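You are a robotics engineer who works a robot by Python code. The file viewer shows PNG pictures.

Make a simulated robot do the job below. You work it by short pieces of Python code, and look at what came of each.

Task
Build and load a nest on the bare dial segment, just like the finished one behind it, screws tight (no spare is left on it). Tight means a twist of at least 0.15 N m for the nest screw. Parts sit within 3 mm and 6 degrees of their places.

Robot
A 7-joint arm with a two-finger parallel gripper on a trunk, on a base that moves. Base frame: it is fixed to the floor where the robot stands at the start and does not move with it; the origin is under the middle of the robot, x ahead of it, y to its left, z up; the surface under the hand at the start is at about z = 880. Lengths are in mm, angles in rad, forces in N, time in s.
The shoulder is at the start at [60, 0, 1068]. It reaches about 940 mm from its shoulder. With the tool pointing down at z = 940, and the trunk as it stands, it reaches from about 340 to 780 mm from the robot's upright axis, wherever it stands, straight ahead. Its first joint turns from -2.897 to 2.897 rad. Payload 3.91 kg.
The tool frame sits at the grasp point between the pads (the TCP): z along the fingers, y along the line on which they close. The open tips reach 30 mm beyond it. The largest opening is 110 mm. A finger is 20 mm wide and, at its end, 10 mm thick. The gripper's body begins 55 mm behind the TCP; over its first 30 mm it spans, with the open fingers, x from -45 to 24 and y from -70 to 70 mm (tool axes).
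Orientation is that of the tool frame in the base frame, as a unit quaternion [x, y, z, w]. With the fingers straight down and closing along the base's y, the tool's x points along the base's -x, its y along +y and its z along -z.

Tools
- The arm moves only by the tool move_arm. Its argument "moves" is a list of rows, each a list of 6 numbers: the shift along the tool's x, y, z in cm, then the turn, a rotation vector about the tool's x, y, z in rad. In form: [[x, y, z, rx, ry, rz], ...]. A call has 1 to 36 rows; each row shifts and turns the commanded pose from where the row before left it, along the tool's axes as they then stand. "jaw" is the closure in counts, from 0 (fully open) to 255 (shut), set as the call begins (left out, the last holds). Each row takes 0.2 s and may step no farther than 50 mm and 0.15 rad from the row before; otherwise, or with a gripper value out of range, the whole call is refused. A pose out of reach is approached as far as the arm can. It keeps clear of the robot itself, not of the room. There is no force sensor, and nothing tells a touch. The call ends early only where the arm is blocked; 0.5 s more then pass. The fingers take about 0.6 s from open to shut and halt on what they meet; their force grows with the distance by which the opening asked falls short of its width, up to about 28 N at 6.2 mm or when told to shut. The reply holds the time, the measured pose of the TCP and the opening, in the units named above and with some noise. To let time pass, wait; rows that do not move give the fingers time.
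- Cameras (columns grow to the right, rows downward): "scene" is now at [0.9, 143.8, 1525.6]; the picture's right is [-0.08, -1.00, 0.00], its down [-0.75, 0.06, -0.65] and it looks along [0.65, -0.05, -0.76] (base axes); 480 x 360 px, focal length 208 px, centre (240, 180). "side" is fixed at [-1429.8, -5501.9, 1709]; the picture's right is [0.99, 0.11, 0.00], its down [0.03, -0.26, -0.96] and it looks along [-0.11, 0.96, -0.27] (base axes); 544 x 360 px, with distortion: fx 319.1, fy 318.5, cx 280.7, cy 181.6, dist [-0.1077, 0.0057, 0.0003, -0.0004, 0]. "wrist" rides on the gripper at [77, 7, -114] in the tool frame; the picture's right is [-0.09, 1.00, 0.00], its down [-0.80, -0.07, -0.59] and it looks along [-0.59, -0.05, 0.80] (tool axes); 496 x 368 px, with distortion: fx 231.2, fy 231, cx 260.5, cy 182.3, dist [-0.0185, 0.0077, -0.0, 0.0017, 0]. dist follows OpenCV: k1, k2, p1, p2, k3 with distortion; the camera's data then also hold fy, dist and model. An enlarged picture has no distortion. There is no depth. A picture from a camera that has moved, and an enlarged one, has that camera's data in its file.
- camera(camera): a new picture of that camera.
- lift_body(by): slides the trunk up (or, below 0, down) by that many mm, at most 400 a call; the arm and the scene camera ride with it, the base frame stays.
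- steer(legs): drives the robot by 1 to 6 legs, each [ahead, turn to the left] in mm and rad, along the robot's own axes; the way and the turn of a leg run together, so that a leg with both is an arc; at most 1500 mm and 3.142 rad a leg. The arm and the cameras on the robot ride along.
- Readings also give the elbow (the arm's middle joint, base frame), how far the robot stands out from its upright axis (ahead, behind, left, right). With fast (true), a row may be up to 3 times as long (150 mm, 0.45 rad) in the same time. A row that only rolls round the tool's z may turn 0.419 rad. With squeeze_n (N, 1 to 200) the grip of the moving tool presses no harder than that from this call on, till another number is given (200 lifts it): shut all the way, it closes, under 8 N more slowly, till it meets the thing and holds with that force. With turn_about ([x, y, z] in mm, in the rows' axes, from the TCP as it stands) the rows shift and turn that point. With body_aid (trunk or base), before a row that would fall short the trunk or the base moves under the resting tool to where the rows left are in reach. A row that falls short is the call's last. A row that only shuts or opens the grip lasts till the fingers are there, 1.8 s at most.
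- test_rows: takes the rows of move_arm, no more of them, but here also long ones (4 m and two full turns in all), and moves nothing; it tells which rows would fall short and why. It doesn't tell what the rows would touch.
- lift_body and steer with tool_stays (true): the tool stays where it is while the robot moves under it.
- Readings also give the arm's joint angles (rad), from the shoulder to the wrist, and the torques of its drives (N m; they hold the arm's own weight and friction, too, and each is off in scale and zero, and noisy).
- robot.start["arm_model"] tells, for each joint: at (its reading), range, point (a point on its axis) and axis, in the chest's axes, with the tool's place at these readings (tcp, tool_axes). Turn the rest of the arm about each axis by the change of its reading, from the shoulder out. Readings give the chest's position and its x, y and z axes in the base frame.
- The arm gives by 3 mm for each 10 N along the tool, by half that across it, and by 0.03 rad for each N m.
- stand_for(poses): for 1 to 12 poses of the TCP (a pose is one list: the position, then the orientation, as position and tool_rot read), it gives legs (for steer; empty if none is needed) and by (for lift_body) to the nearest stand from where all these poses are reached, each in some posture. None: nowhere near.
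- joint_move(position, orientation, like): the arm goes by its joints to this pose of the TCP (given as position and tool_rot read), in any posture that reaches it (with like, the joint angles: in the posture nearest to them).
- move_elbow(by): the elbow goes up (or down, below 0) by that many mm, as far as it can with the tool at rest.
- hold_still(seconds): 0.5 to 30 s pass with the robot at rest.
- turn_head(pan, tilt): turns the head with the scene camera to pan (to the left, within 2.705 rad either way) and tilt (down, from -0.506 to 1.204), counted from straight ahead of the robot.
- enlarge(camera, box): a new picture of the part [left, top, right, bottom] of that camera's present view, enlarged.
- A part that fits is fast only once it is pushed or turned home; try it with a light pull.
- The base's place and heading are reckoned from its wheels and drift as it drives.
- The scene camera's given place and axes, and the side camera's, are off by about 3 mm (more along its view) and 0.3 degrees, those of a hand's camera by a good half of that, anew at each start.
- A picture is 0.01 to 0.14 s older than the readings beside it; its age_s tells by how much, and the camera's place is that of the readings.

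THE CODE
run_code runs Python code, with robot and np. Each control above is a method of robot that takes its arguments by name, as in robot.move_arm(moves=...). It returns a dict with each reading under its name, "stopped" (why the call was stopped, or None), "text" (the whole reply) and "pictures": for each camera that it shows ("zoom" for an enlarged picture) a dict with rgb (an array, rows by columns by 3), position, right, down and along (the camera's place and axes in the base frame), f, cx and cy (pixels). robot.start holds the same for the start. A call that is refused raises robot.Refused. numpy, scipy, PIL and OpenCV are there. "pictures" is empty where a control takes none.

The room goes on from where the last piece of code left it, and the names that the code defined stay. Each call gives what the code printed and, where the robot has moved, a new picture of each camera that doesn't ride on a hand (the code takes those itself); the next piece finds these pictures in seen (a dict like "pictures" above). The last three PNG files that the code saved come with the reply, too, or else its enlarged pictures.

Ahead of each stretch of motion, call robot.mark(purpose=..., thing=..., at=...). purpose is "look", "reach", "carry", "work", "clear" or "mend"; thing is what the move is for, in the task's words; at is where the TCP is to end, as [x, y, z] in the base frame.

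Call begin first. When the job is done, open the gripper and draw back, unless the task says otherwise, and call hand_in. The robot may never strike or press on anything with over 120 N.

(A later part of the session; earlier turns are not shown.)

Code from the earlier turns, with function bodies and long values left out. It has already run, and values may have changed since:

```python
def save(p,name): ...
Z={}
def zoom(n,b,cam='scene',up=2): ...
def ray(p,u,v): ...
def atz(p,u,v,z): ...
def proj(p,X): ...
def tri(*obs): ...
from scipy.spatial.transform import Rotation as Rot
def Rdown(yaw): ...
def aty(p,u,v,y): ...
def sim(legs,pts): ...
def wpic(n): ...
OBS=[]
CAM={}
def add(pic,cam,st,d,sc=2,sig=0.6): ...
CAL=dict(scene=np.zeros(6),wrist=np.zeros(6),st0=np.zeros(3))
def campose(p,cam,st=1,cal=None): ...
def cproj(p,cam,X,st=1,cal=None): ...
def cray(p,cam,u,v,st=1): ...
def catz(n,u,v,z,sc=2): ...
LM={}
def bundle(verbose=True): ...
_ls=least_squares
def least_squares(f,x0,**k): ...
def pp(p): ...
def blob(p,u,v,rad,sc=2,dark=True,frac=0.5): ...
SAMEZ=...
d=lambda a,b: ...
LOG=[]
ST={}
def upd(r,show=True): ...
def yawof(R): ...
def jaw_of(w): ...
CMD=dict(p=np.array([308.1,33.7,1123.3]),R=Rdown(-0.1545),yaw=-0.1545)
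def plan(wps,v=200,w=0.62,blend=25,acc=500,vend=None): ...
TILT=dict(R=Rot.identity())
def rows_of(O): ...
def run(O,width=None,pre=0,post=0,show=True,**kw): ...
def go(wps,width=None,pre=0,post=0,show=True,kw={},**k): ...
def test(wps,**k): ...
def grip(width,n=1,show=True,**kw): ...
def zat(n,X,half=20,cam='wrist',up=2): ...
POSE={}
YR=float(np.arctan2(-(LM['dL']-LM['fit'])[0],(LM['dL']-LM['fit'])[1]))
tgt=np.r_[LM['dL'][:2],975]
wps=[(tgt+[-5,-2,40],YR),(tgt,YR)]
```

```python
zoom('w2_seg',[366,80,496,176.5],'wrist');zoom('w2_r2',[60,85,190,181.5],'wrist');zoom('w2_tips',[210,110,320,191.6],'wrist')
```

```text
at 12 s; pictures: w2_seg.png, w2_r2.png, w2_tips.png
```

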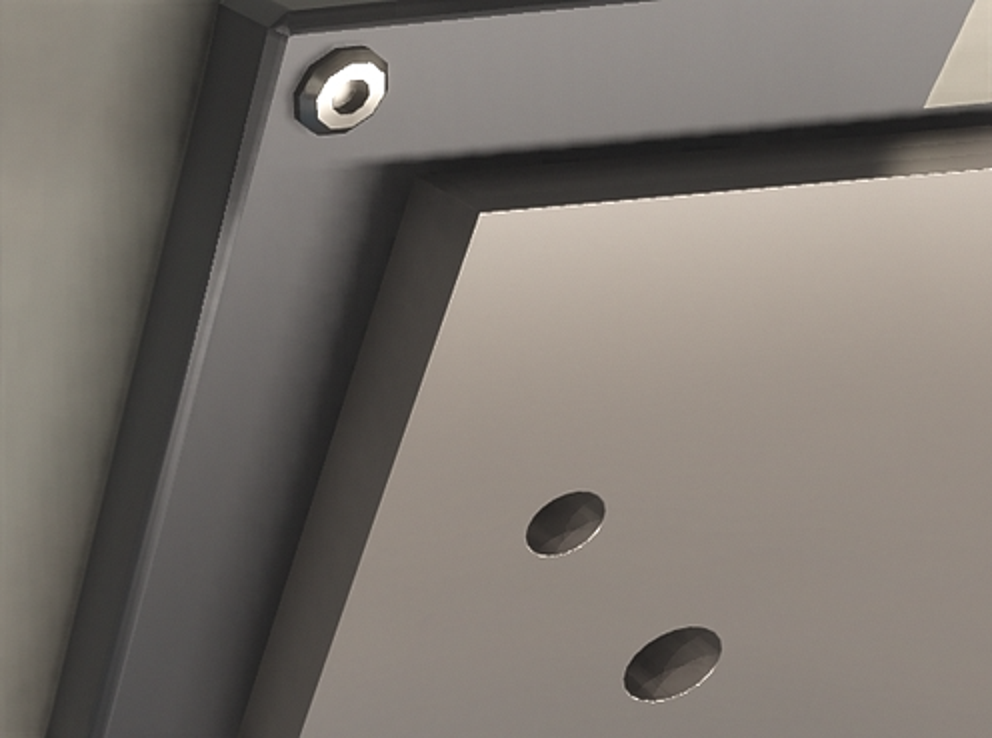

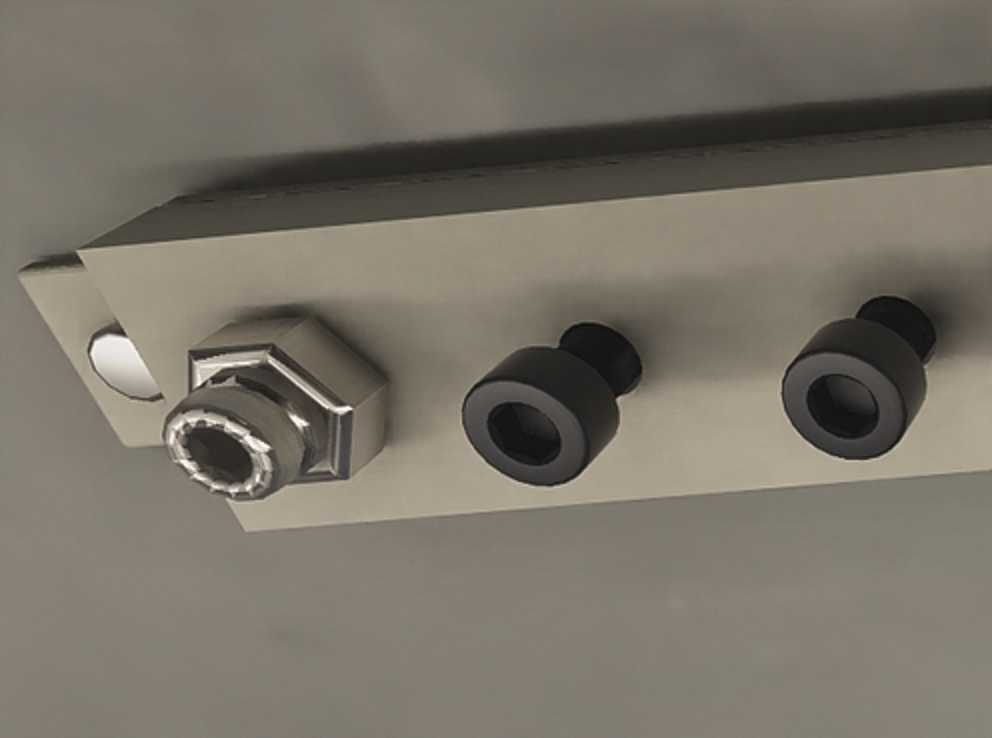

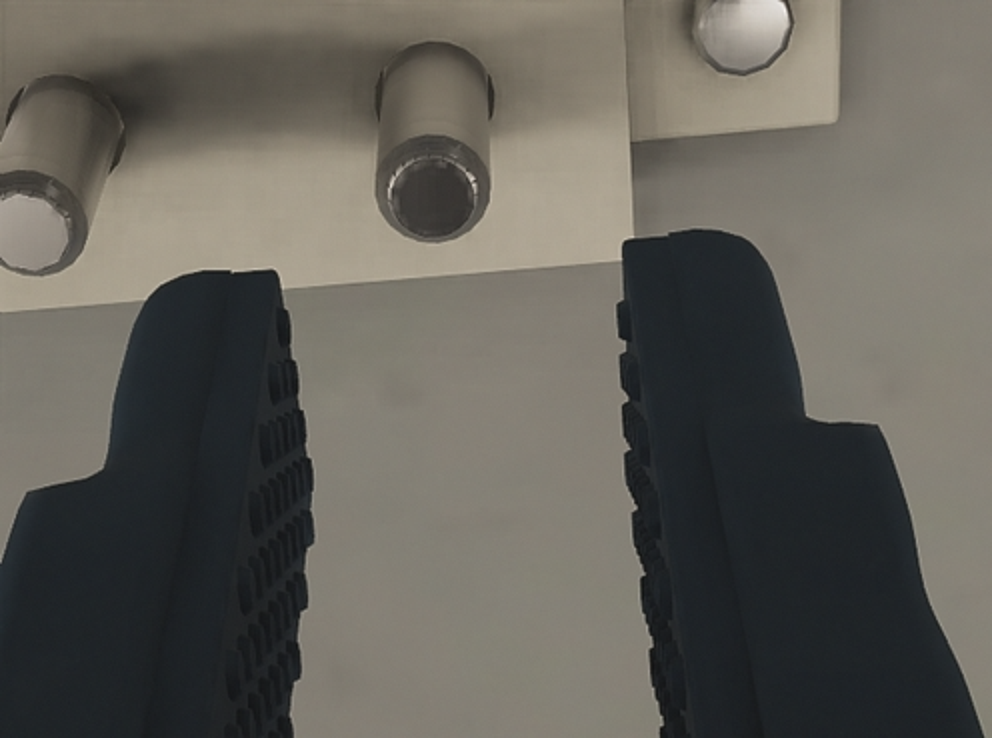

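```python
add('w2_rack','wrist',1,dict(dL=(733,385),dR=(436,409),s1=(155,423),rivL=(958,260),rFL=(866,158)),sig=0.8)
add('w2_seg','wrist',1,dict(hSR=(566,524),hDR=(672.5,664),gFR=(480,212)),sig=0.8)
add('w2_r2','wrist',1,dict(s1=(843,406),s2=(525,433),fit=(218,454),rFR=(76,250),rBR=(246,531)),sig=0.9)
add('w2_tips','wrist',1,dict(dL=(433,197)),sig=0.9)
DP={}  # per-station pose corrections
def skey(p): return tuple(np.round(p['position'],1))
def campose(p,cam,st=1,cal=None):
    cal=cal or CAL
    R=np.array([p['right'],p['down'],p['along']],float).T
    U,_,Vt=np.linalg.svd(R);R=U@Vt
    c=cal[cam]+cal.get(skey(p),0); o=np.array(p['position'],float)+R@c[:3]; R=R@Rot.from_rotvec(c[3:]).as_matrix()
    if st==0:
        s=cal['st0'];Rz=Rot.from_euler('z',s[2]).as_matrix(); o=Rz@o+[s[0],s[1],0];R=Rz@R
    return o,R
def bundle(show=None,sp=0.3,sr=0.0008):
    names=sorted({o[1] for o in OBS})
    for k in names:
        if k not in LM:
            o=[o for o in OBS if o[1]==k][-1]; LM[k]=catz(o[0],o[2],o[3],900,1)
    pics=sorted({o[0] for o in OBS});sts=sorted({skey(Z[n]) for n in pics if CAM[n][0]=='wrist'});ns=15+6*len(sts)
    x0=np.r_[CAL['scene'],CAL['wrist'],CAL['st0'],np.concatenate([CAL.get(s,np.zeros(6)) for s in sts]),np.concatenate([LM[k] for k in names])]
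    def un(x):
        c=dict(scene=x[:6],wrist=x[6:12],st0=x[12:15]);c.update({s:x[15+6*i:21+6*i] for i,s in enumerate(sts)})
        return c,{k:x[ns+3*i:ns+3+3*i] for i,k in enumerate(names)}
    OS={pn:[o for o in OBS if o[0]==pn] for pn in pics}
    def res(x,det=False):
        cal,L=un(x);r=[];D=[]
        for pn in pics:
            os=OS[pn]; cam,st=CAM[pn]
            e=cproj(Z[pn],cam,np.array([L[o[1]] for o in os]),st,cal)-np.array([o[2:4] for o in os]);r+=list((e/np.array([o[4] for o in os])[:,None]).ravel())
            if det: D+=[(pn,o[1],ee) for o,ee in zip(os,e)]
        for g in SAMEZ:
            g=[k for k in g if k in L]
            if len(g)>1:
                m=np.mean([L[k][2] for k in g]); r+=[(L[k][2]-m)/0.1 for k in g]
        r+=list(x[:3]/[3,3,5])+list(x[3:6]/0.005)+list(x[6:9]/[1.7,1.7,2.5])+list(x[9:12]/0.003)+list(x[12:15]/[50,50,.2])
        for s in sts: r+=list(cal[s]/np.r_[[sp]*3,[sr]*3])
        r+=[(L[k][2]-900)/100 for k in names]
        return D if det else np.array(r)
    s=_ls(res,x0,x_scale='jac',loss='soft_l1',f_scale=2,max_nfev=40)
    cal,L=un(s.x);CAL.update(cal);LM.update(L)
    sd=np.sqrt(np.diag(np.linalg.inv(s.jac.T@s.jac)))
    print('cost',s.cost,len(s.fun));print('scene',cal['scene'][:3],cal['scene'][3:]*1000,'wrist',cal['wrist'][:3],cal['wrist'][3:]*1000,'sd',sd[6:9],sd[9:12]*1000)
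    for k in sts: print(' st',np.array(k),cal[k][:3],cal[k][3:]*1000)
    for i,k in enumerate(names):
        if show and k in show: print(k,L[k],sd[ns+3*i:ns+3+3*i])
    print('bad',[(a,b,e.round(1).tolist()) for a,b,e in res(s.x,True) if np.abs(e).max()>1.5])
bundle(['dL','dR','s1','s2','fit','hDL','hDR','hSL','hSR','rFL','rivL','pBRb'])
def tool_ray(n,u,v,sc=2):
    o,dd=cray(Z[n],'wrist',u/sc,v/sc);p,R=POSE[n];return R.inv().apply(o-p),R.inv().apply(dd)
POSE['w2_tips']=POSE['w2_rack']
for q in [(277,271),(623,241),(290,325),(617,320)]:
    o,dd=tool_ray('w2_tips',*q);print(o,'z=30',o+dd*(30-o[2])/dd[2],'x=10',o+dd*(10-o[0])/dd[0])
```

```text
cost 49.01842172692218 455
scene [ 0.66 -1.15 -5.98] [-0.83  2.52  0.98] wrist [ 0.45 -0.51  1.56] [0.75 0.96 0.31] sd [1.53 1.55 2.44] [2.02 1.59 2.07]
 st [ 234.5   52.9 1237.4] [-0.02  0.54  0.04] [-1.36 -0.06  0.26]
 st [ 239.3 -168.7 1237.9] [ 0.08 -0.32  0.02] [ 1.04 -0.21 -0.11]
 st [ 312.1   83.7 1088.1] [-0.05 -0.13 -0.04] [ 0.22  0.34 -0.12]
dL [385.26  68.05 920.33] [2.03 1.62 2.34]
dR [381.84  32.96 920.31] [2.04 1.64 2.34]
fit [371.73 -71.99 916.8 ] [2.1  1.71 2.34]
hDL [467.06 324.14 907.05] [2.1  1.73 2.33]
hDR [458.67 238.17 907.04] [2.07 1.67 2.33]
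hSL [448.12 348.13 907.05] [2.09 1.73 2.33]
hSR [435.91 220.3  907.04] [2.04 1.65 2.33]
pBRb [477.7  723.21 882.81] [2.64 2.49 2.99]
rFL [368.85  87.58 898.65] [2.02 1.61 2.35]
rivL [387.58  98.   887.71] [2.04 1.62 2.38]
s1 [378.37  -1.89 917.91] [2.06 1.66 2.33]
s2 [375.08 -36.89 917.9 ] [2.08 1.68 2.33]
bad [('s1_shim', 'mFR', [2.1, -0.7]), ('shims', 'mFR', [-5.8, 0.0])]
[  74.74    7.51 -111.62] z=30 [  6.91 -11.81  30.  ] x=10 [ 10.   -10.93  23.56]
[  74.74    7.51 -111.62] z=30 [ 7.05 13.98 30.  ] x=10 [10.   13.7  23.83]
[  74.74    7.51 -111.62] z=30 [  2.38 -11.45  30.  ] x=10 [10.   -9.46 15.09]
[  74.74    7.51 -111.62] z=30 [ 0.6  13.26 30.  ] x=10 [10.   12.53 12.05]
at 12 s; pictures: none, as the robot has not moved
```

```python
def camR(p):
    R=np.array([p['right'],p['down'],p['along']],float).T;U,_,Vt=np.linalg.svd(R);return Rot.from_matrix(U@Vt)
Ms=[Rot.from_quat([0,1,.001,.001]).inv()*camR(Z['w_rack']),Rot.from_quat([0.078,0.997,0,0]).inv()*camR(Z['w1']),ST['R'].inv()*camR(Z['w2'])]
for M in Ms: print(M.as_matrix().T.round(4).tolist())
MNT=Rot.concatenate(Ms).mean()   # given camera axes in the tool frame
print([( (MNT.inv()*M).as_rotvec()*1000).round(1) for M in Ms])
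def mray(p,u,v,sc=2):
    dd=(MNT*Rot.from_rotvec(CAL['wrist'][3:])).apply([(u/sc-p['cx'])/p['f'],(v/sc-p['cy'])/p['f'],1]);return dd/dd[2]
for n,q in [('w1_rack',(54,627)),('w_rack',(262,581)),('w_rack',(282,427)),('w2_tips',(277,271)),('w2_tips',(623,241))]:
    dd=mray(Z[n],*q);print(n,dd.round(4).tolist(),np.array([77,7,-114])+dd*144)
print(LOG[-1]['tool_rot'])
```

```text
[[-0.088, 0.9961, 0.0021], [-0.8014, -0.0695, -0.594], [-0.5916, -0.0539, 0.8045]]
[[-0.0866, 0.9962, -0.0005], [-0.8014, -0.07, -0.594], [-0.5918, -0.0511, 0.8045]]
[[-0.0891, 0.996, 0.0006], [-0.8003, -0.0712, -0.5954], [-0.593, -0.0535, 0.8034]]
[array([ 0.6, -1.1, -0.7]), array([ 0.6,  1.7, -0.3]), array([-1.1, -0.6,  1. ])]
w1_rack [-0.6158, -0.444, 1.0] [-11.67 -56.93  30.  ]
w_rack [-0.611, 0.3538, 1.0] [-10.98  57.94  30.  ]
w_rack [-0.4764, 0.3526, 1.0] [ 8.4  57.77 30.  ]
w2_tips [-0.4779, -0.1362, 1.0] [  8.18 -12.62  30.  ]
w2_tips [-0.4768, 0.0458, 1.0] [ 8.34 13.59 30.  ]
[0.049, 0.999, -0.001, 0.0]
at 12 s; pictures: none, as the robot has not moved
```

```python
OFF=np.array([-76.6,-6.35,111.0])
def vpose(p=None):
    if p is None: p=robot.camera(camera='wrist')['pictures']['wrist']
    o,R=campose(p,'wrist');Rt=Rot.from_matrix(R)*(MNT*Rot.from_rotvec(CAL['wrist'][3:])).inv()
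    return o+Rt.apply(OFF),Rt
def vshow():
    V,Rt=vpose();print('V',V,'tip',V+Rt.apply([0,0,30]),'yaw %.4f'%yawof(Rt),'tz',Rt.apply([0,0,1])[:2]*1000,'V-cmd',V-CMD['p'],'V-read',V-ST['p']);return V,Rt
V,Rt=vshow()
E=V-CMD['p']
go([(np.r_[LM['dL'][:2],935]-E,YR)],v=100,acc=300,post=1)
vshow()
zat('w3_a',LM['dL']+[0,0,-10],45)
```

```text
V [388.26  69.93 975.58] tip [388.28  69.87 945.59] yaw -0.0989 tz [ 0.87 -1.84] V-cmd [3.38 2.26 0.58] V-read [2.06 0.93 0.68]
t 13.8 p [382.3  65.9 933.8] yaw -0.0980 tz [ 1.9 -2.1] w 23.7 cmd-p [-0.42 -0.11  0.62] q [0.354, 0.274, -0.04, 2.344, 0.019, 0.524, -0.464] tau [0.63, -13.84, 0.52, -5.1, 0.09, 0.04, -0.01] stopped None
V [383.79  67.39 934.11] tip [383.84  67.3  904.11] yaw -0.0981 tz [ 1.66 -2.96] V-cmd [ 1.91  1.59 -0.3 ] V-read [1.49 1.49 0.31]
at 14 s; pictures: scene, side, w3_a.png
```

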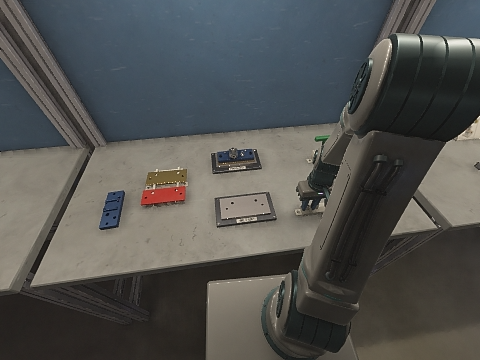

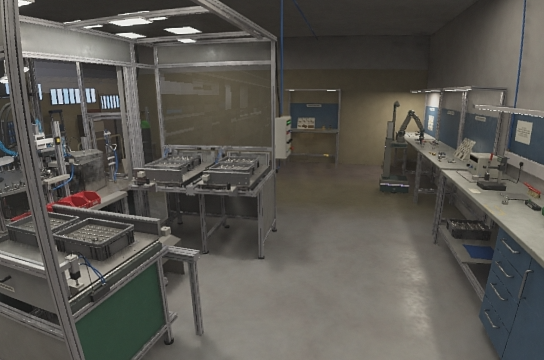

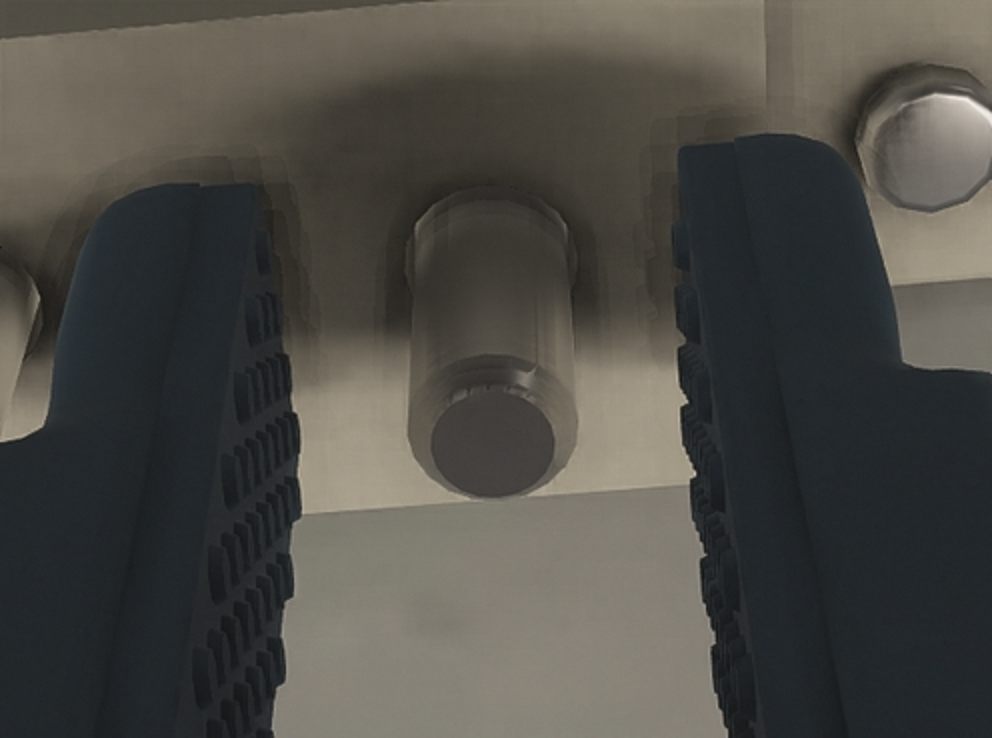

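```python
add('w3_a','wrist',1,dict(dL=(493,445),rivL=(934,152)),sig=1.0)
OBS[:]=[o for o in OBS if not(o[1]=='mFR' and o[0]=='shims') and not (o[0]=='w3_a' and o[1]=='rivL')]
bundle(['dL','dR','hDL','hDR'])
V,Rt=vshow();dv=np.r_[(LM['dL']-V)[:2],0];print(dv)
go([(CMD['p']+dv,YR)],width=0,post=3)
V,Rt=vshow()
zat('w4_a',LM['dL']+[0,0,-10],45)
```

```text
cost 39.57719770804677 461
scene [ 0.71 -0.81 -6.09] [-0.66  2.63  1.21] wrist [ 0.32 -0.28  1.76] [1.82 0.76 0.43] sd [1.52 1.53 2.47] [1.92 1.55 2.07]
 st [ 234.5   52.9 1237.4] [-0.07  0.49  0.01] [-1.24 -0.12  0.27]
 st [ 239.3 -168.7 1237.9] [ 0.05 -0.38  0.01] [ 1.16 -0.28 -0.16]
 st [ 307.4   81.2 1046.5] [0.13 0.28 0.02] [-0.27  0.14  0.01]
 st [ 312.1   83.7 1088.1] [-0.11 -0.38 -0.02] [ 0.45  0.31 -0.08]
dL [385.14  67.83 919.91] [2.03 1.6  2.34]
dR [381.73  32.73 919.89] [2.05 1.62 2.34]
hDL [467.04 324.04 906.64] [2.11 1.68 2.34]
hDR [458.62 238.02 906.63] [2.07 1.64 2.33]
bad []
V [384.35  67.31 934.26] tip [384.41  67.22 904.26] yaw -0.0981 tz [ 1.94 -2.89] V-cmd [ 2.47  1.52 -0.16] V-read [2.05 1.41 0.46]
[0.79 0.52 0.  ]
t 15.0 p [382.8  66.3 934.5] yaw -0.0980 tz [-2.1 -1.9] w 8.6 cmd-p [-0.13  0.02 -0.08] q [0.351, 0.276, -0.04, 2.34, 0.017, 0.525, -0.459] tau [0.09, -13.6, 1.05, -6.12, 0.22, -0.3, -0.01] stopped None
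V [385.76  68.31 934.92] tip [385.75  68.27 904.92] yaw -0.0980 tz [-0.2  -1.28] V-cmd [3.08 1.99 0.5 ] V-read [2.96 2.01 0.42]
at 15 s; pictures: scene, side, w4_a.png
```

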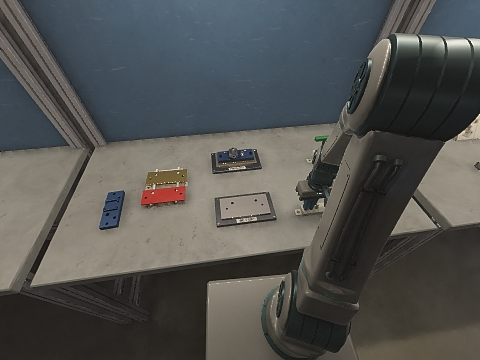

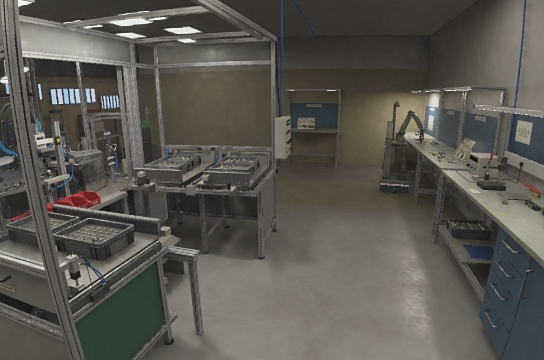

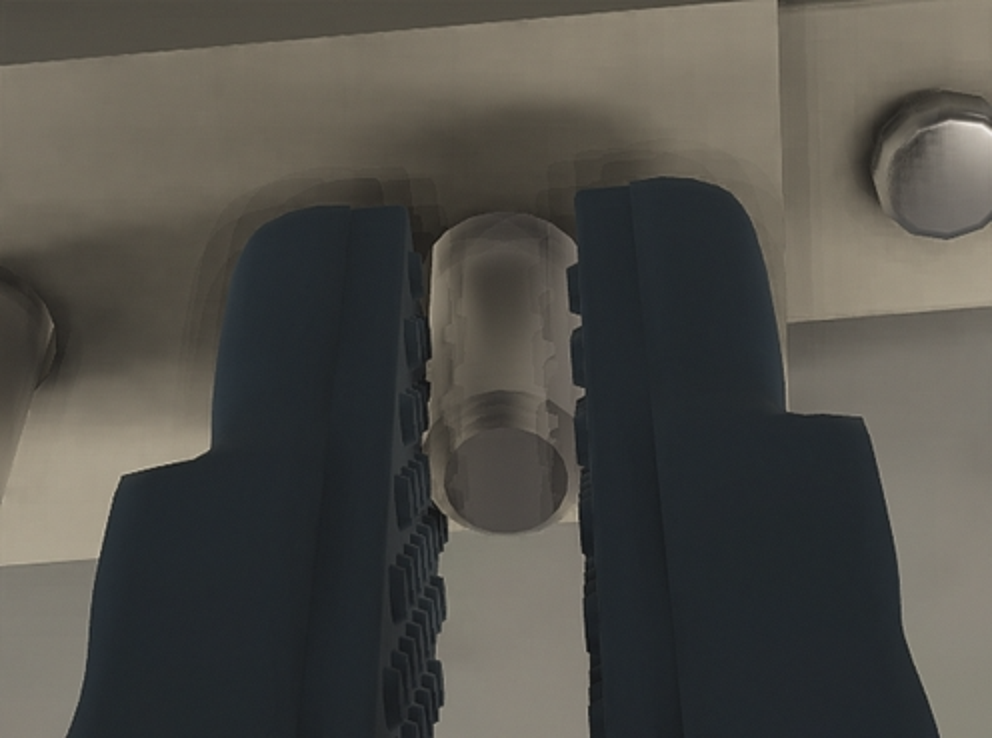

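```python
def in_tool(n,u,v,z=None,sc=2):
    o,dd=cray(Z[n],'wrist',u/sc,v/sc);V,Rt=vpose(Z[n]);o=Rt.inv().apply(o-V);dd=Rt.inv().apply(dd);return o+dd*(z-o[2])/dd[2]
print('top in tool',in_tool('w4_a',506,480,15.0))
E=np.array([2.5,1.7,0.2])
robot.mark(purpose='carry',thing='first dowel pin',at=[467,324,943])
p0=CMD['p'].copy();tgt=np.r_[LM['hDL'][:2],976]-E
wps=[(p0+[0,0,60],YR),(tgt+[0,0,22],YR),(tgt,YR)]
test(wps)
go(wps,blend=[32,20],post=1)
V,Rt=vshow()
zat('w5_a',LM['hDL']+[0,0,14],45);zat('w5_b',(LM['hDL']+LM['hDR'])/2+[-12,0,0],130)
zat('s5',LM['hDL']+[0,0,20],24,'scene')
```

```text
top in tool [-1.15 -0.09 15.  ]
every row is in reach
t 17.7 p [466.6 322.3 975.3] yaw -0.0980 tz [-0.1 -2. ] w 0.0 cmd-p [-2.06  0.04  0.5 ] q [-0.168, 0.265, 0.204, 2.183, -0.087, 0.7, 0.375] tau [1.19, -14.36, 1.04, -6.11, 0.18, -0.11, 0.0] stopped None
V [467.8  323.14 977.15] tip [467.81 323.11 947.15] yaw -0.0979 tz [ 0.2  -1.02] V-cmd [3.26 0.8  1.35] V-read [1.2  0.84 1.85]
at 19 s; pictures: scene, side, w5_a.png, w5_b.png, s5.png
```

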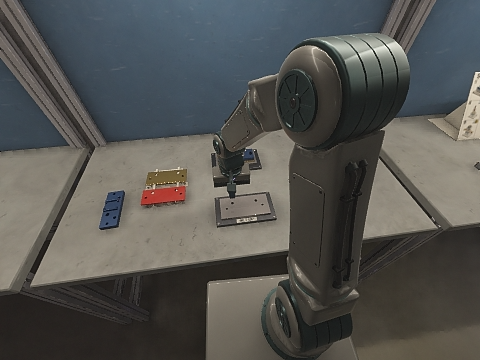

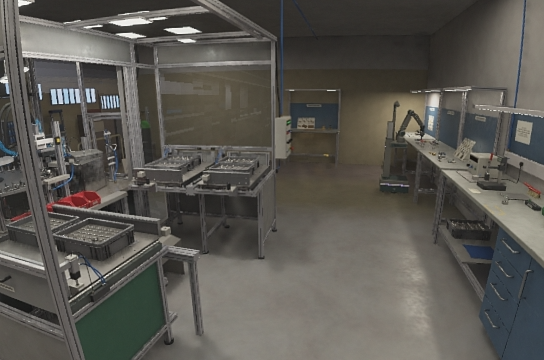

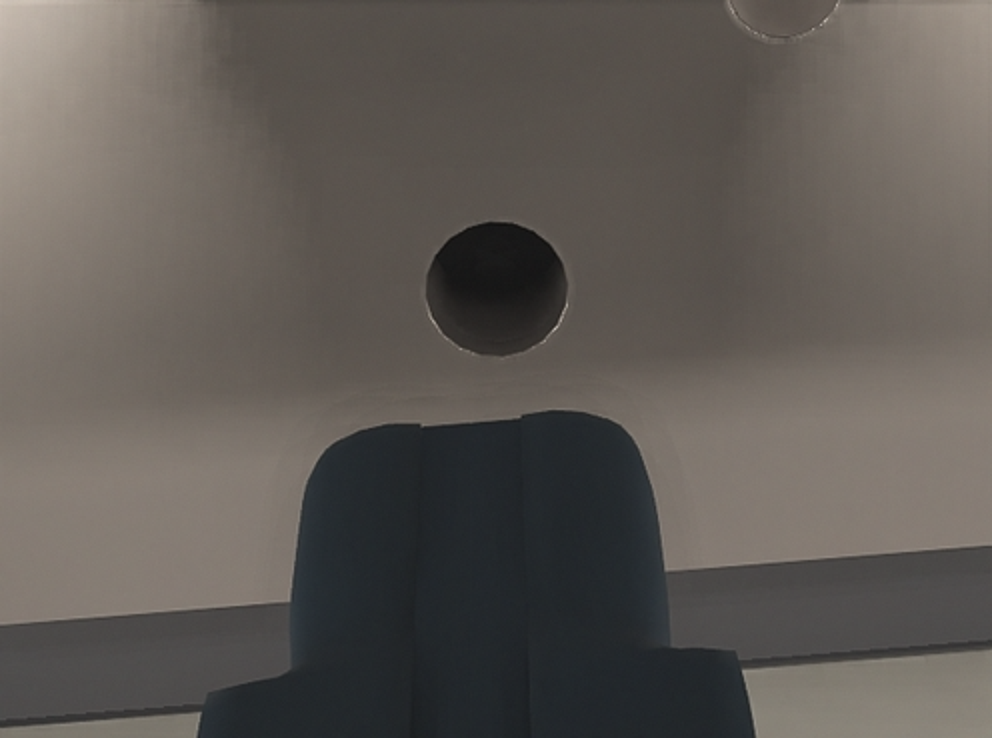

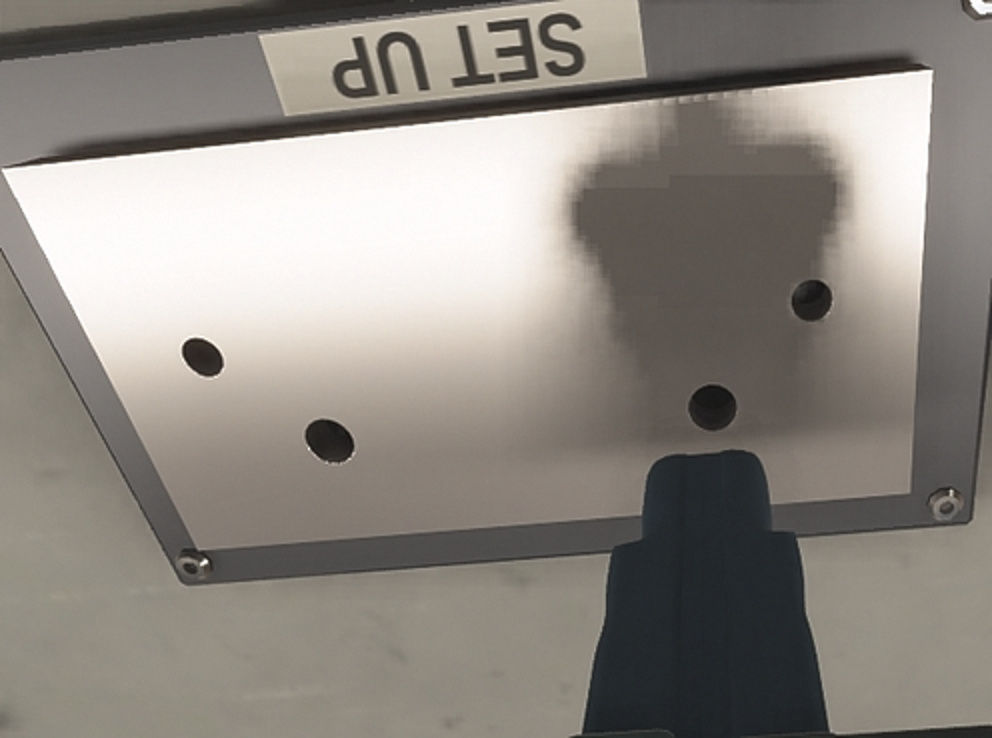

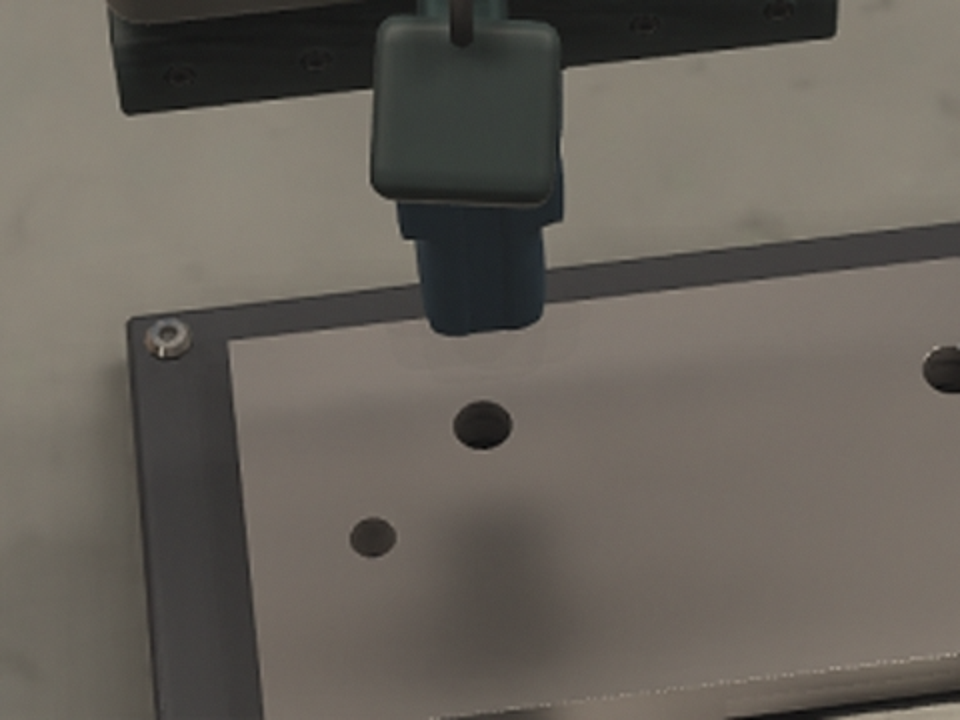

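```python
wpic('w5');zoom('s5_all',[200,150,340,255]);zoom('side5',[395,130,455,170],'side')
```

```text
at 19 s; pictures: w5.png, s5_all.png, side5.png
```

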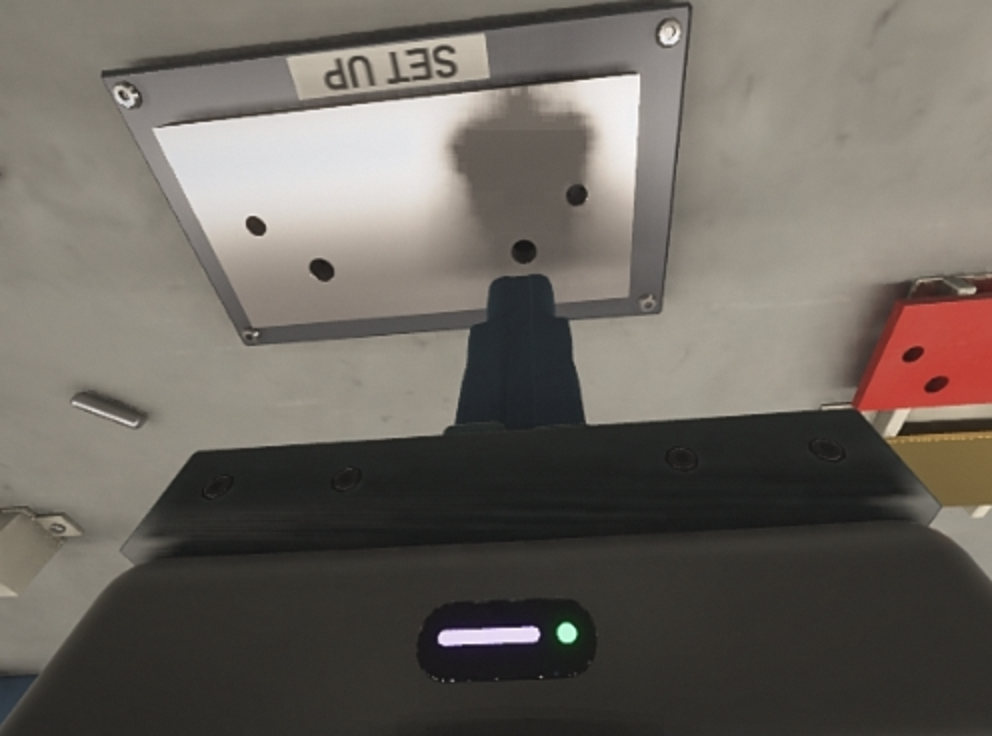

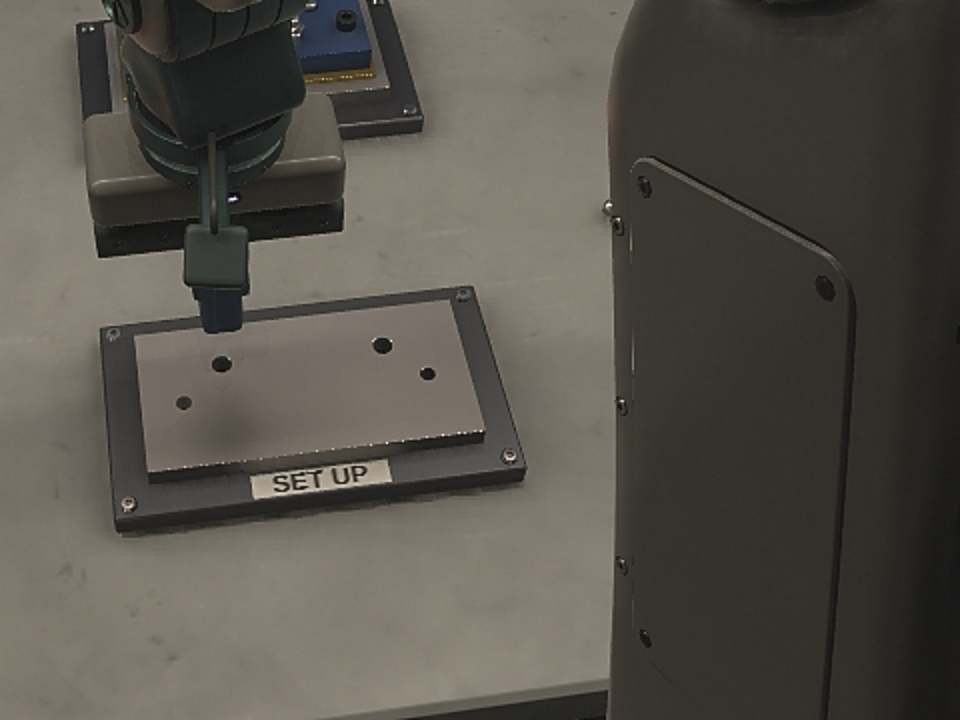

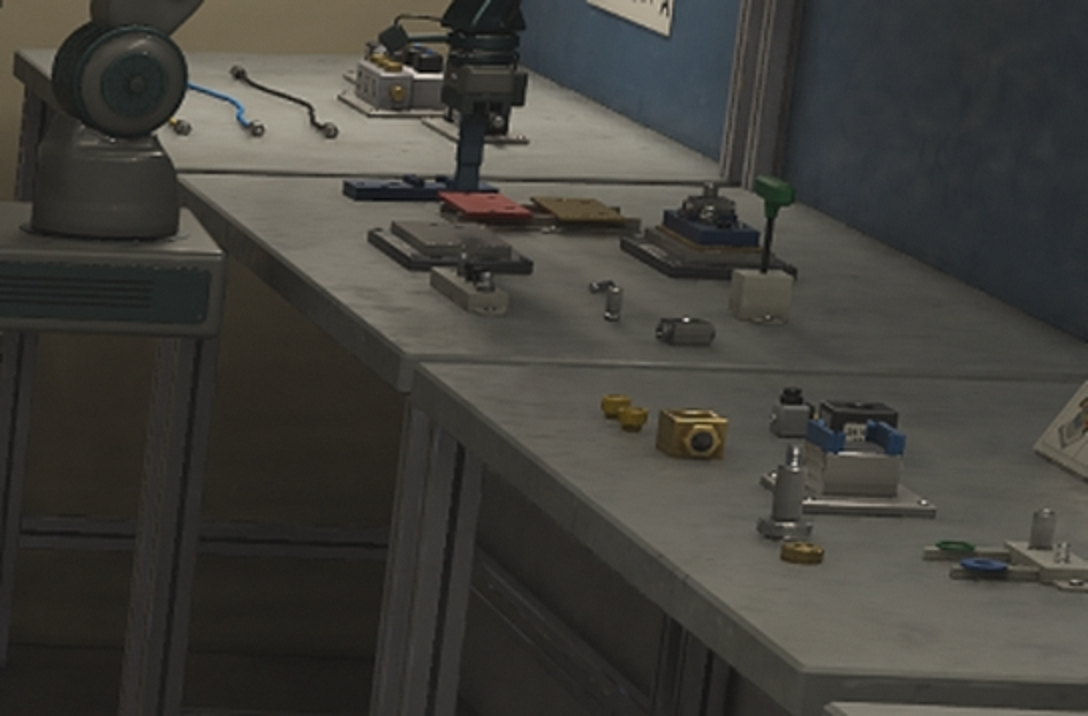

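```python
zoom('w5_d',[25,183,85,227.5],'wrist');CAM['w5_d']=('wrist',1)
add('w5_b','wrist',1,dict(hDL=(712.5,407.5),hDR=(330,441),hSL=(811.5,300.5),hSR=(203,357),gFL=(932,70),gBL=(911,492),gFR=(3,168)),sig=0.6)
add('w5_a','wrist',1,dict(hDL=(497,289)),sig=0.8)
bundle(['dL','dR','hDL','hDR','hSL','hSR','pBRb'],sp=0.6,sr=0.001)
a=catz('w5_a',426,289,LM['hDL'][2]);b=catz('w5_a',568,289,LM['hDL'][2]);print('hole dia',np.linalg.norm(a-b))
a=catz('w3_a',408,425,918);b=catz('w3_a',578,425,918);print('dowel dia',np.linalg.norm(a-b))
a=catz('w3_a',405,262,898.3);b=catz('w3_a',579,262,898.3);print('rack hole dia',np.linalg.norm(a-b))
print(rows_of(plan([(CMD['p']+[0,0,60],YR),(CMD['p']+[82,256,63],YR),(CMD['p']+[82,256,41],YR)],blend=[32,20]))[0][:5])
```

```text
cost 37.353318781301915 483
scene [ 0.7  -0.9  -6.31] [-1.07  2.53  1.14] wrist [ 0.29 -0.35  1.76] [2.32 0.68 0.59] sd [1.51 1.54 2.48] [2.13 1.36 1.64]
 st [ 234.5   52.9 1237.4] [-0.1   0.75  0.06] [-0.71 -0.01  0.04]
 st [ 239.3 -168.7 1237.9] [ 0.14 -0.57  0.06] [ 0.77 -0.36 -0.09]
 st [ 307.4   81.2 1046.5] [0.17 0.29 0.02] [-0.12  0.07  0.01]
 st [ 312.1   83.7 1088.1] [-0.14 -0.44  0.03] [ 0.25  0.53 -0.12]
 st [ 391.4  336.9 1089.7] [-0.03 -0.03 -0.07] [ 0.05 -0.14  0.22]
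dL [385.05  67.82 919.7 ] [2.05 1.6  2.31]
dR [381.62  32.71 919.69] [2.07 1.62 2.31]
hDL [466.81 324.1  906.44] [2.07 1.63 2.3 ]
hDR [458.56 238.08 906.43] [2.07 1.61 2.3 ]
hSL [447.96 348.13 906.44] [2.06 1.64 2.3 ]
hSR [435.72 220.16 906.46] [2.05 1.6  2.3 ]
pBRb [477.61 723.62 882.23] [2.48 2.22 2.95]
bad []
hole dia 10.692313875279003
dowel dia 9.908908376469748
rack hole dia 11.216213774869452
[[0.0, 0.0, -0.8735886630894129, 0.0, 0.0, 0.0], [-0.009912217826227383, 0.0453637877806247, -2.618666355421783, 0.0, 0.0, 1.3877787807814457e-17], [-0.5049897718767176, 2.311112330703309, -2.4767026371584278, 0.0, 0.0, -1.3877787807814457e-17], [-0.7972988497836558, 3.648880245915946, -0.09964465568873493, 0.0, 0.0, 0.0], [-0.7980319536127034, 3.652235334262979, -0.041721385102209754, 0.0, 0.0, 0.0]]
at 19 s; pictures: w5_d.png
```

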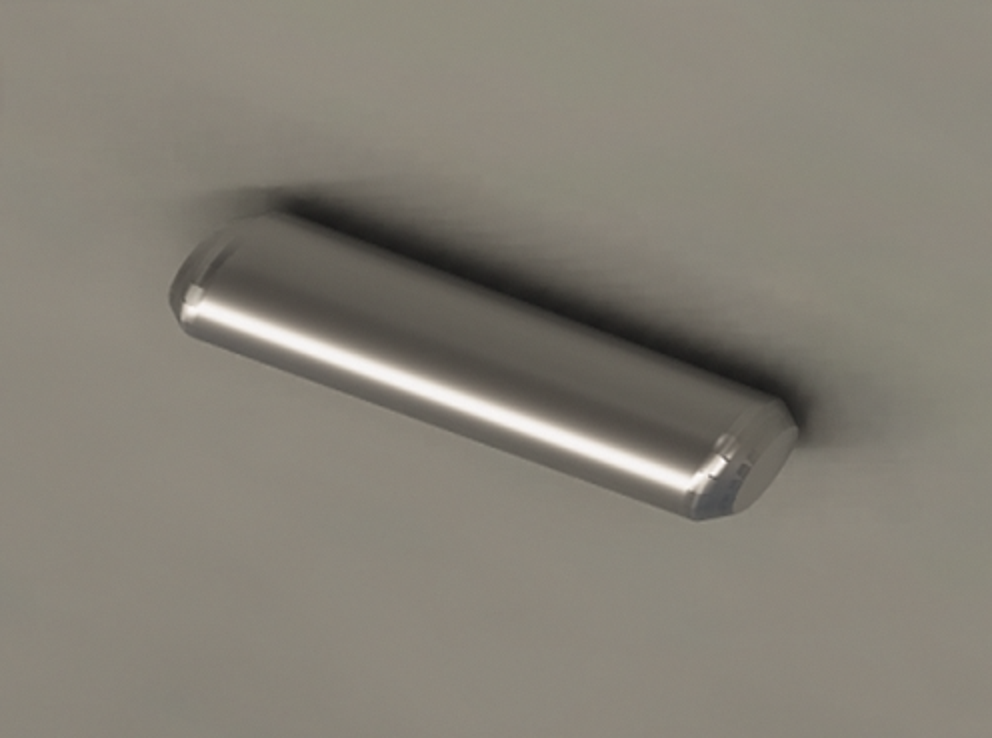

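```python
ZT=882.0
A=catz('w5_d',766,470,ZT+5);B=catz('w5_d',212,268,ZT+5);print(A,B,np.linalg.norm(A-B),np.degrees(np.arctan2(*(A-B)[1::-1])))
for k in ['fdL','fdR','fpFL','fgFL','fhFL','fsL','ffit','fins','fbFL','rFL','s1','fit','ins']: print(k,LM[k])
print(catz('s1_bare',176,512,895),catz('s1_bare',176,512,897),LM['gFL'])
```

```text
[538.56  76.36 887.  ] [513.72  50.78 887.  ] 35.66157660950447 45.83088348232012
fdL [717.9  300.14 929.3 ]
fdR [709.49 213.89 929.31]
fpFL [676.32 338.13 925.58]
fgFL [661.79 349.76 906.43]
fhFL [670.75 341.74 910.09]
fsL [699.26 324.13 933.34]
ffit [682.37 233.87 945.1 ]
fins [694.32 269.93 964.34]
fbFL [679.68 288.51 948.94]
rFL [368.61  87.38 898.03]
s1 [378.12  -2.16 917.33]
fit [371.45 -72.31 916.22]
ins [ 474.84 -128.49  912.21]
[412.   373.13 895.  ] [410.85 373.21 897.  ] [412.17 373.49 906.43]
at 19 s; pictures: none, as the robot has not moved
```

```python
robot.mark(purpose='reach',thing='second dowel pin',at=[382,33,931])
E=np.array([2.4,1.6,0.2]);tgt=np.r_[LM['dR'][:2],931.3]-E
wps=[(tgt+[0,0,62],YR),(tgt+[0,0,25],YR)]
O=np.vstack([plan(wps,blend=30),[np.r_[tgt+[0,0,h],YR] for h in (15,7,2,0)]])
run(O,width=24,post=1)
V,Rt=vshow()
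zat('w6_a',LM['dR']+[0,0,-10],45);wpic('w6');
```

```text
t 21.9 p [379.8  31.5 931.5] yaw -0.0980 tz [-0.1 -2. ] w 23.8 cmd-p [-0.58 -0.39 -0.4 ] q [0.424, 0.314, -0.058, 2.288, 0.031, 0.539, -0.562] tau [0.95, -13.44, 0.36, -5.73, 0.07, -0.06, -0.02] stopped None
V [382.93  31.21 932.63] tip [382.91  31.19 902.63] yaw -0.0970 tz [-0.82 -0.82] V-cmd [3.72 0.11 1.53] V-read [ 3.13 -0.29  1.13]
at 22 s; pictures: scene, side, w6_a.png, w6.png
```

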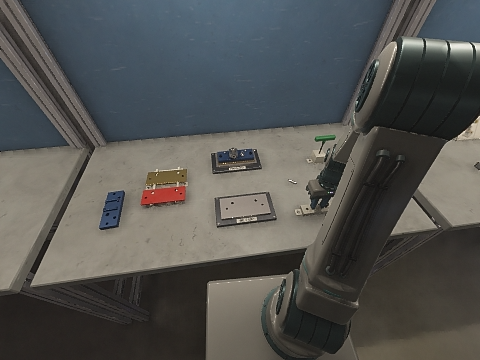

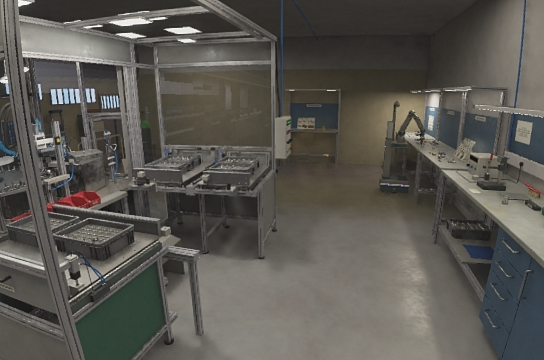

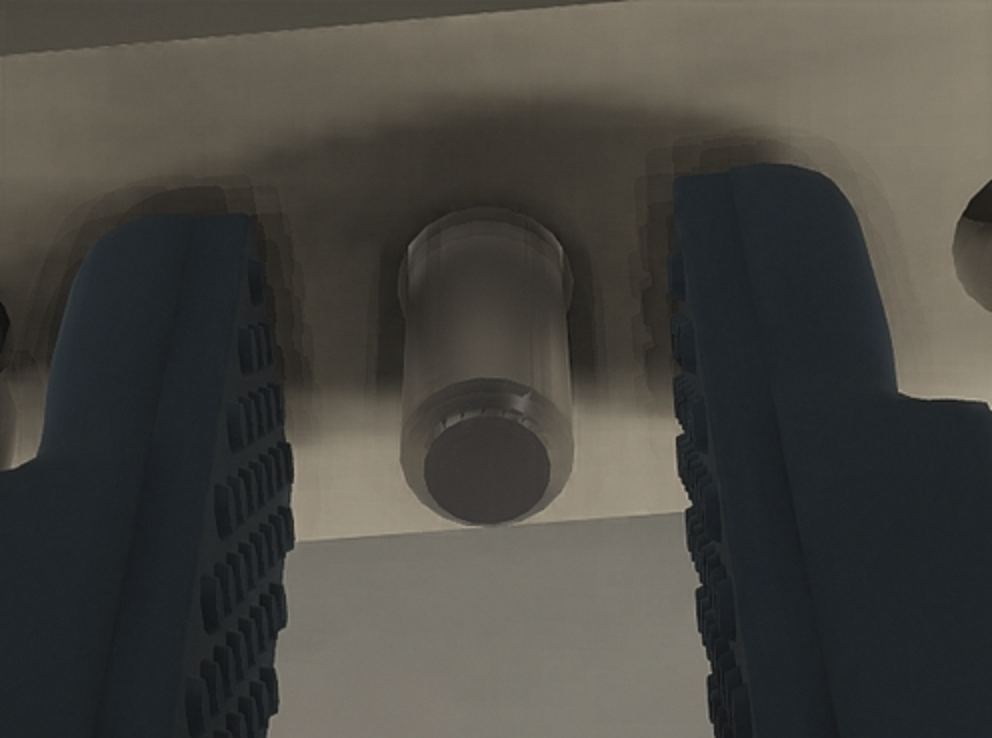

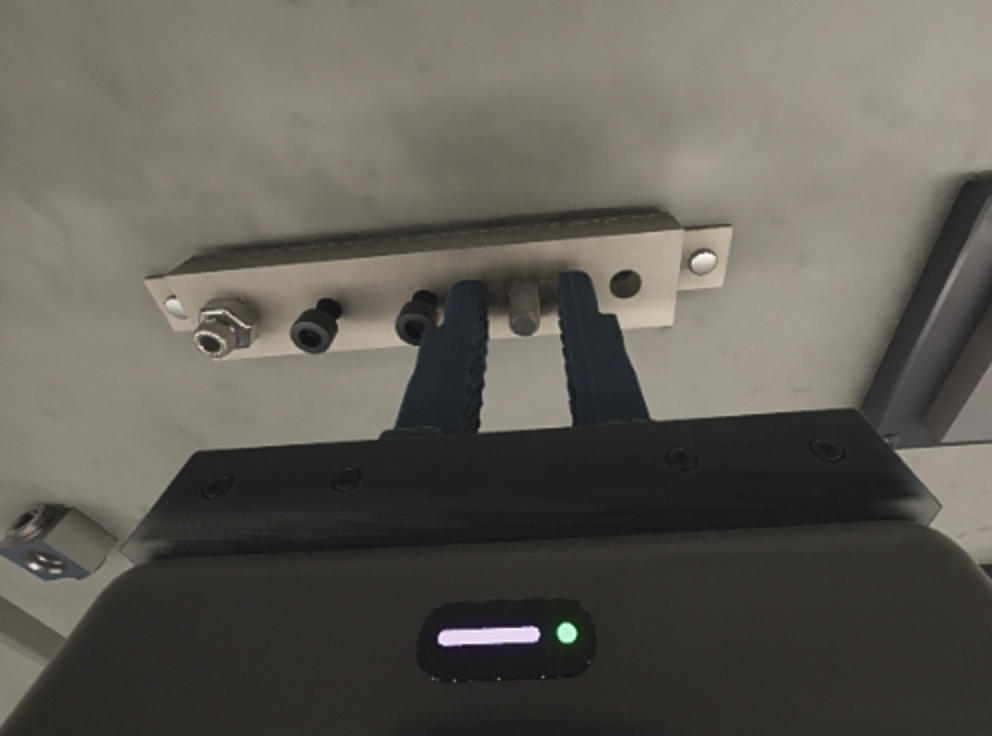

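```python
print('top in tool',in_tool('w6_a',487,470,12.3),'hole',in_tool('w6_a',485,286,34))
grip(0,n=2,squeeze_n=16)
zat('w7_a',LM['dR']+[0,0,-10],45);print(vshow()[0])
robot.mark(purpose='carry',thing='second dowel pin',at=[459,238,941])
go([(CMD['p']+[0,0,9],YR)],v=25,acc=100)
zat('w7_b',LM['dR']+[0,0,-1],45);print(vshow()[0])
```

```text
top in tool [ 1.04  0.72 12.3 ] hole [ 1.37  0.75 34.  ]
t 23.1 p [380.   31.6 931.1] yaw -0.0980 tz [-0.1 -2. ] w 9.1 cmd-p [-0.78 -0.49 -0.  ] q [0.424, 0.314, -0.056, 2.288, 0.033, 0.539, -0.562] tau [0.17, -14.79, 0.25, -5.38, -0.01, -0.04, 0.07] stopped None
V [383.2   31.23 932.19] tip [383.17  31.23 902.19] yaw -0.0969 tz [-1.12  0.14] V-cmd [3.98 0.12 1.09] V-read [ 3.2  -0.37  1.09]
[383.2   31.23 932.19]
t 24.3 p [380.9  32.8 940.1] yaw -0.0980 tz [-0.1 -2. ] w 9.1 cmd-p [-1.68 -1.69 -0.  ] q [0.422, 0.293, -0.058, 2.283, 0.03, 0.565, -0.559] tau [0.3, -14.48, 0.61, -5.61, 0.01, 0.11, 0.04] stopped None
V [383.    32.61 941.89] tip [383.07  32.58 911.89] yaw -0.0982 tz [ 2.54 -0.93] V-cmd [3.78 1.5  1.79] V-read [ 2.1  -0.19  1.79]
[383.    32.61 941.89]
at 24 s; pictures: scene, side, w7_a.png, w7_b.png
```

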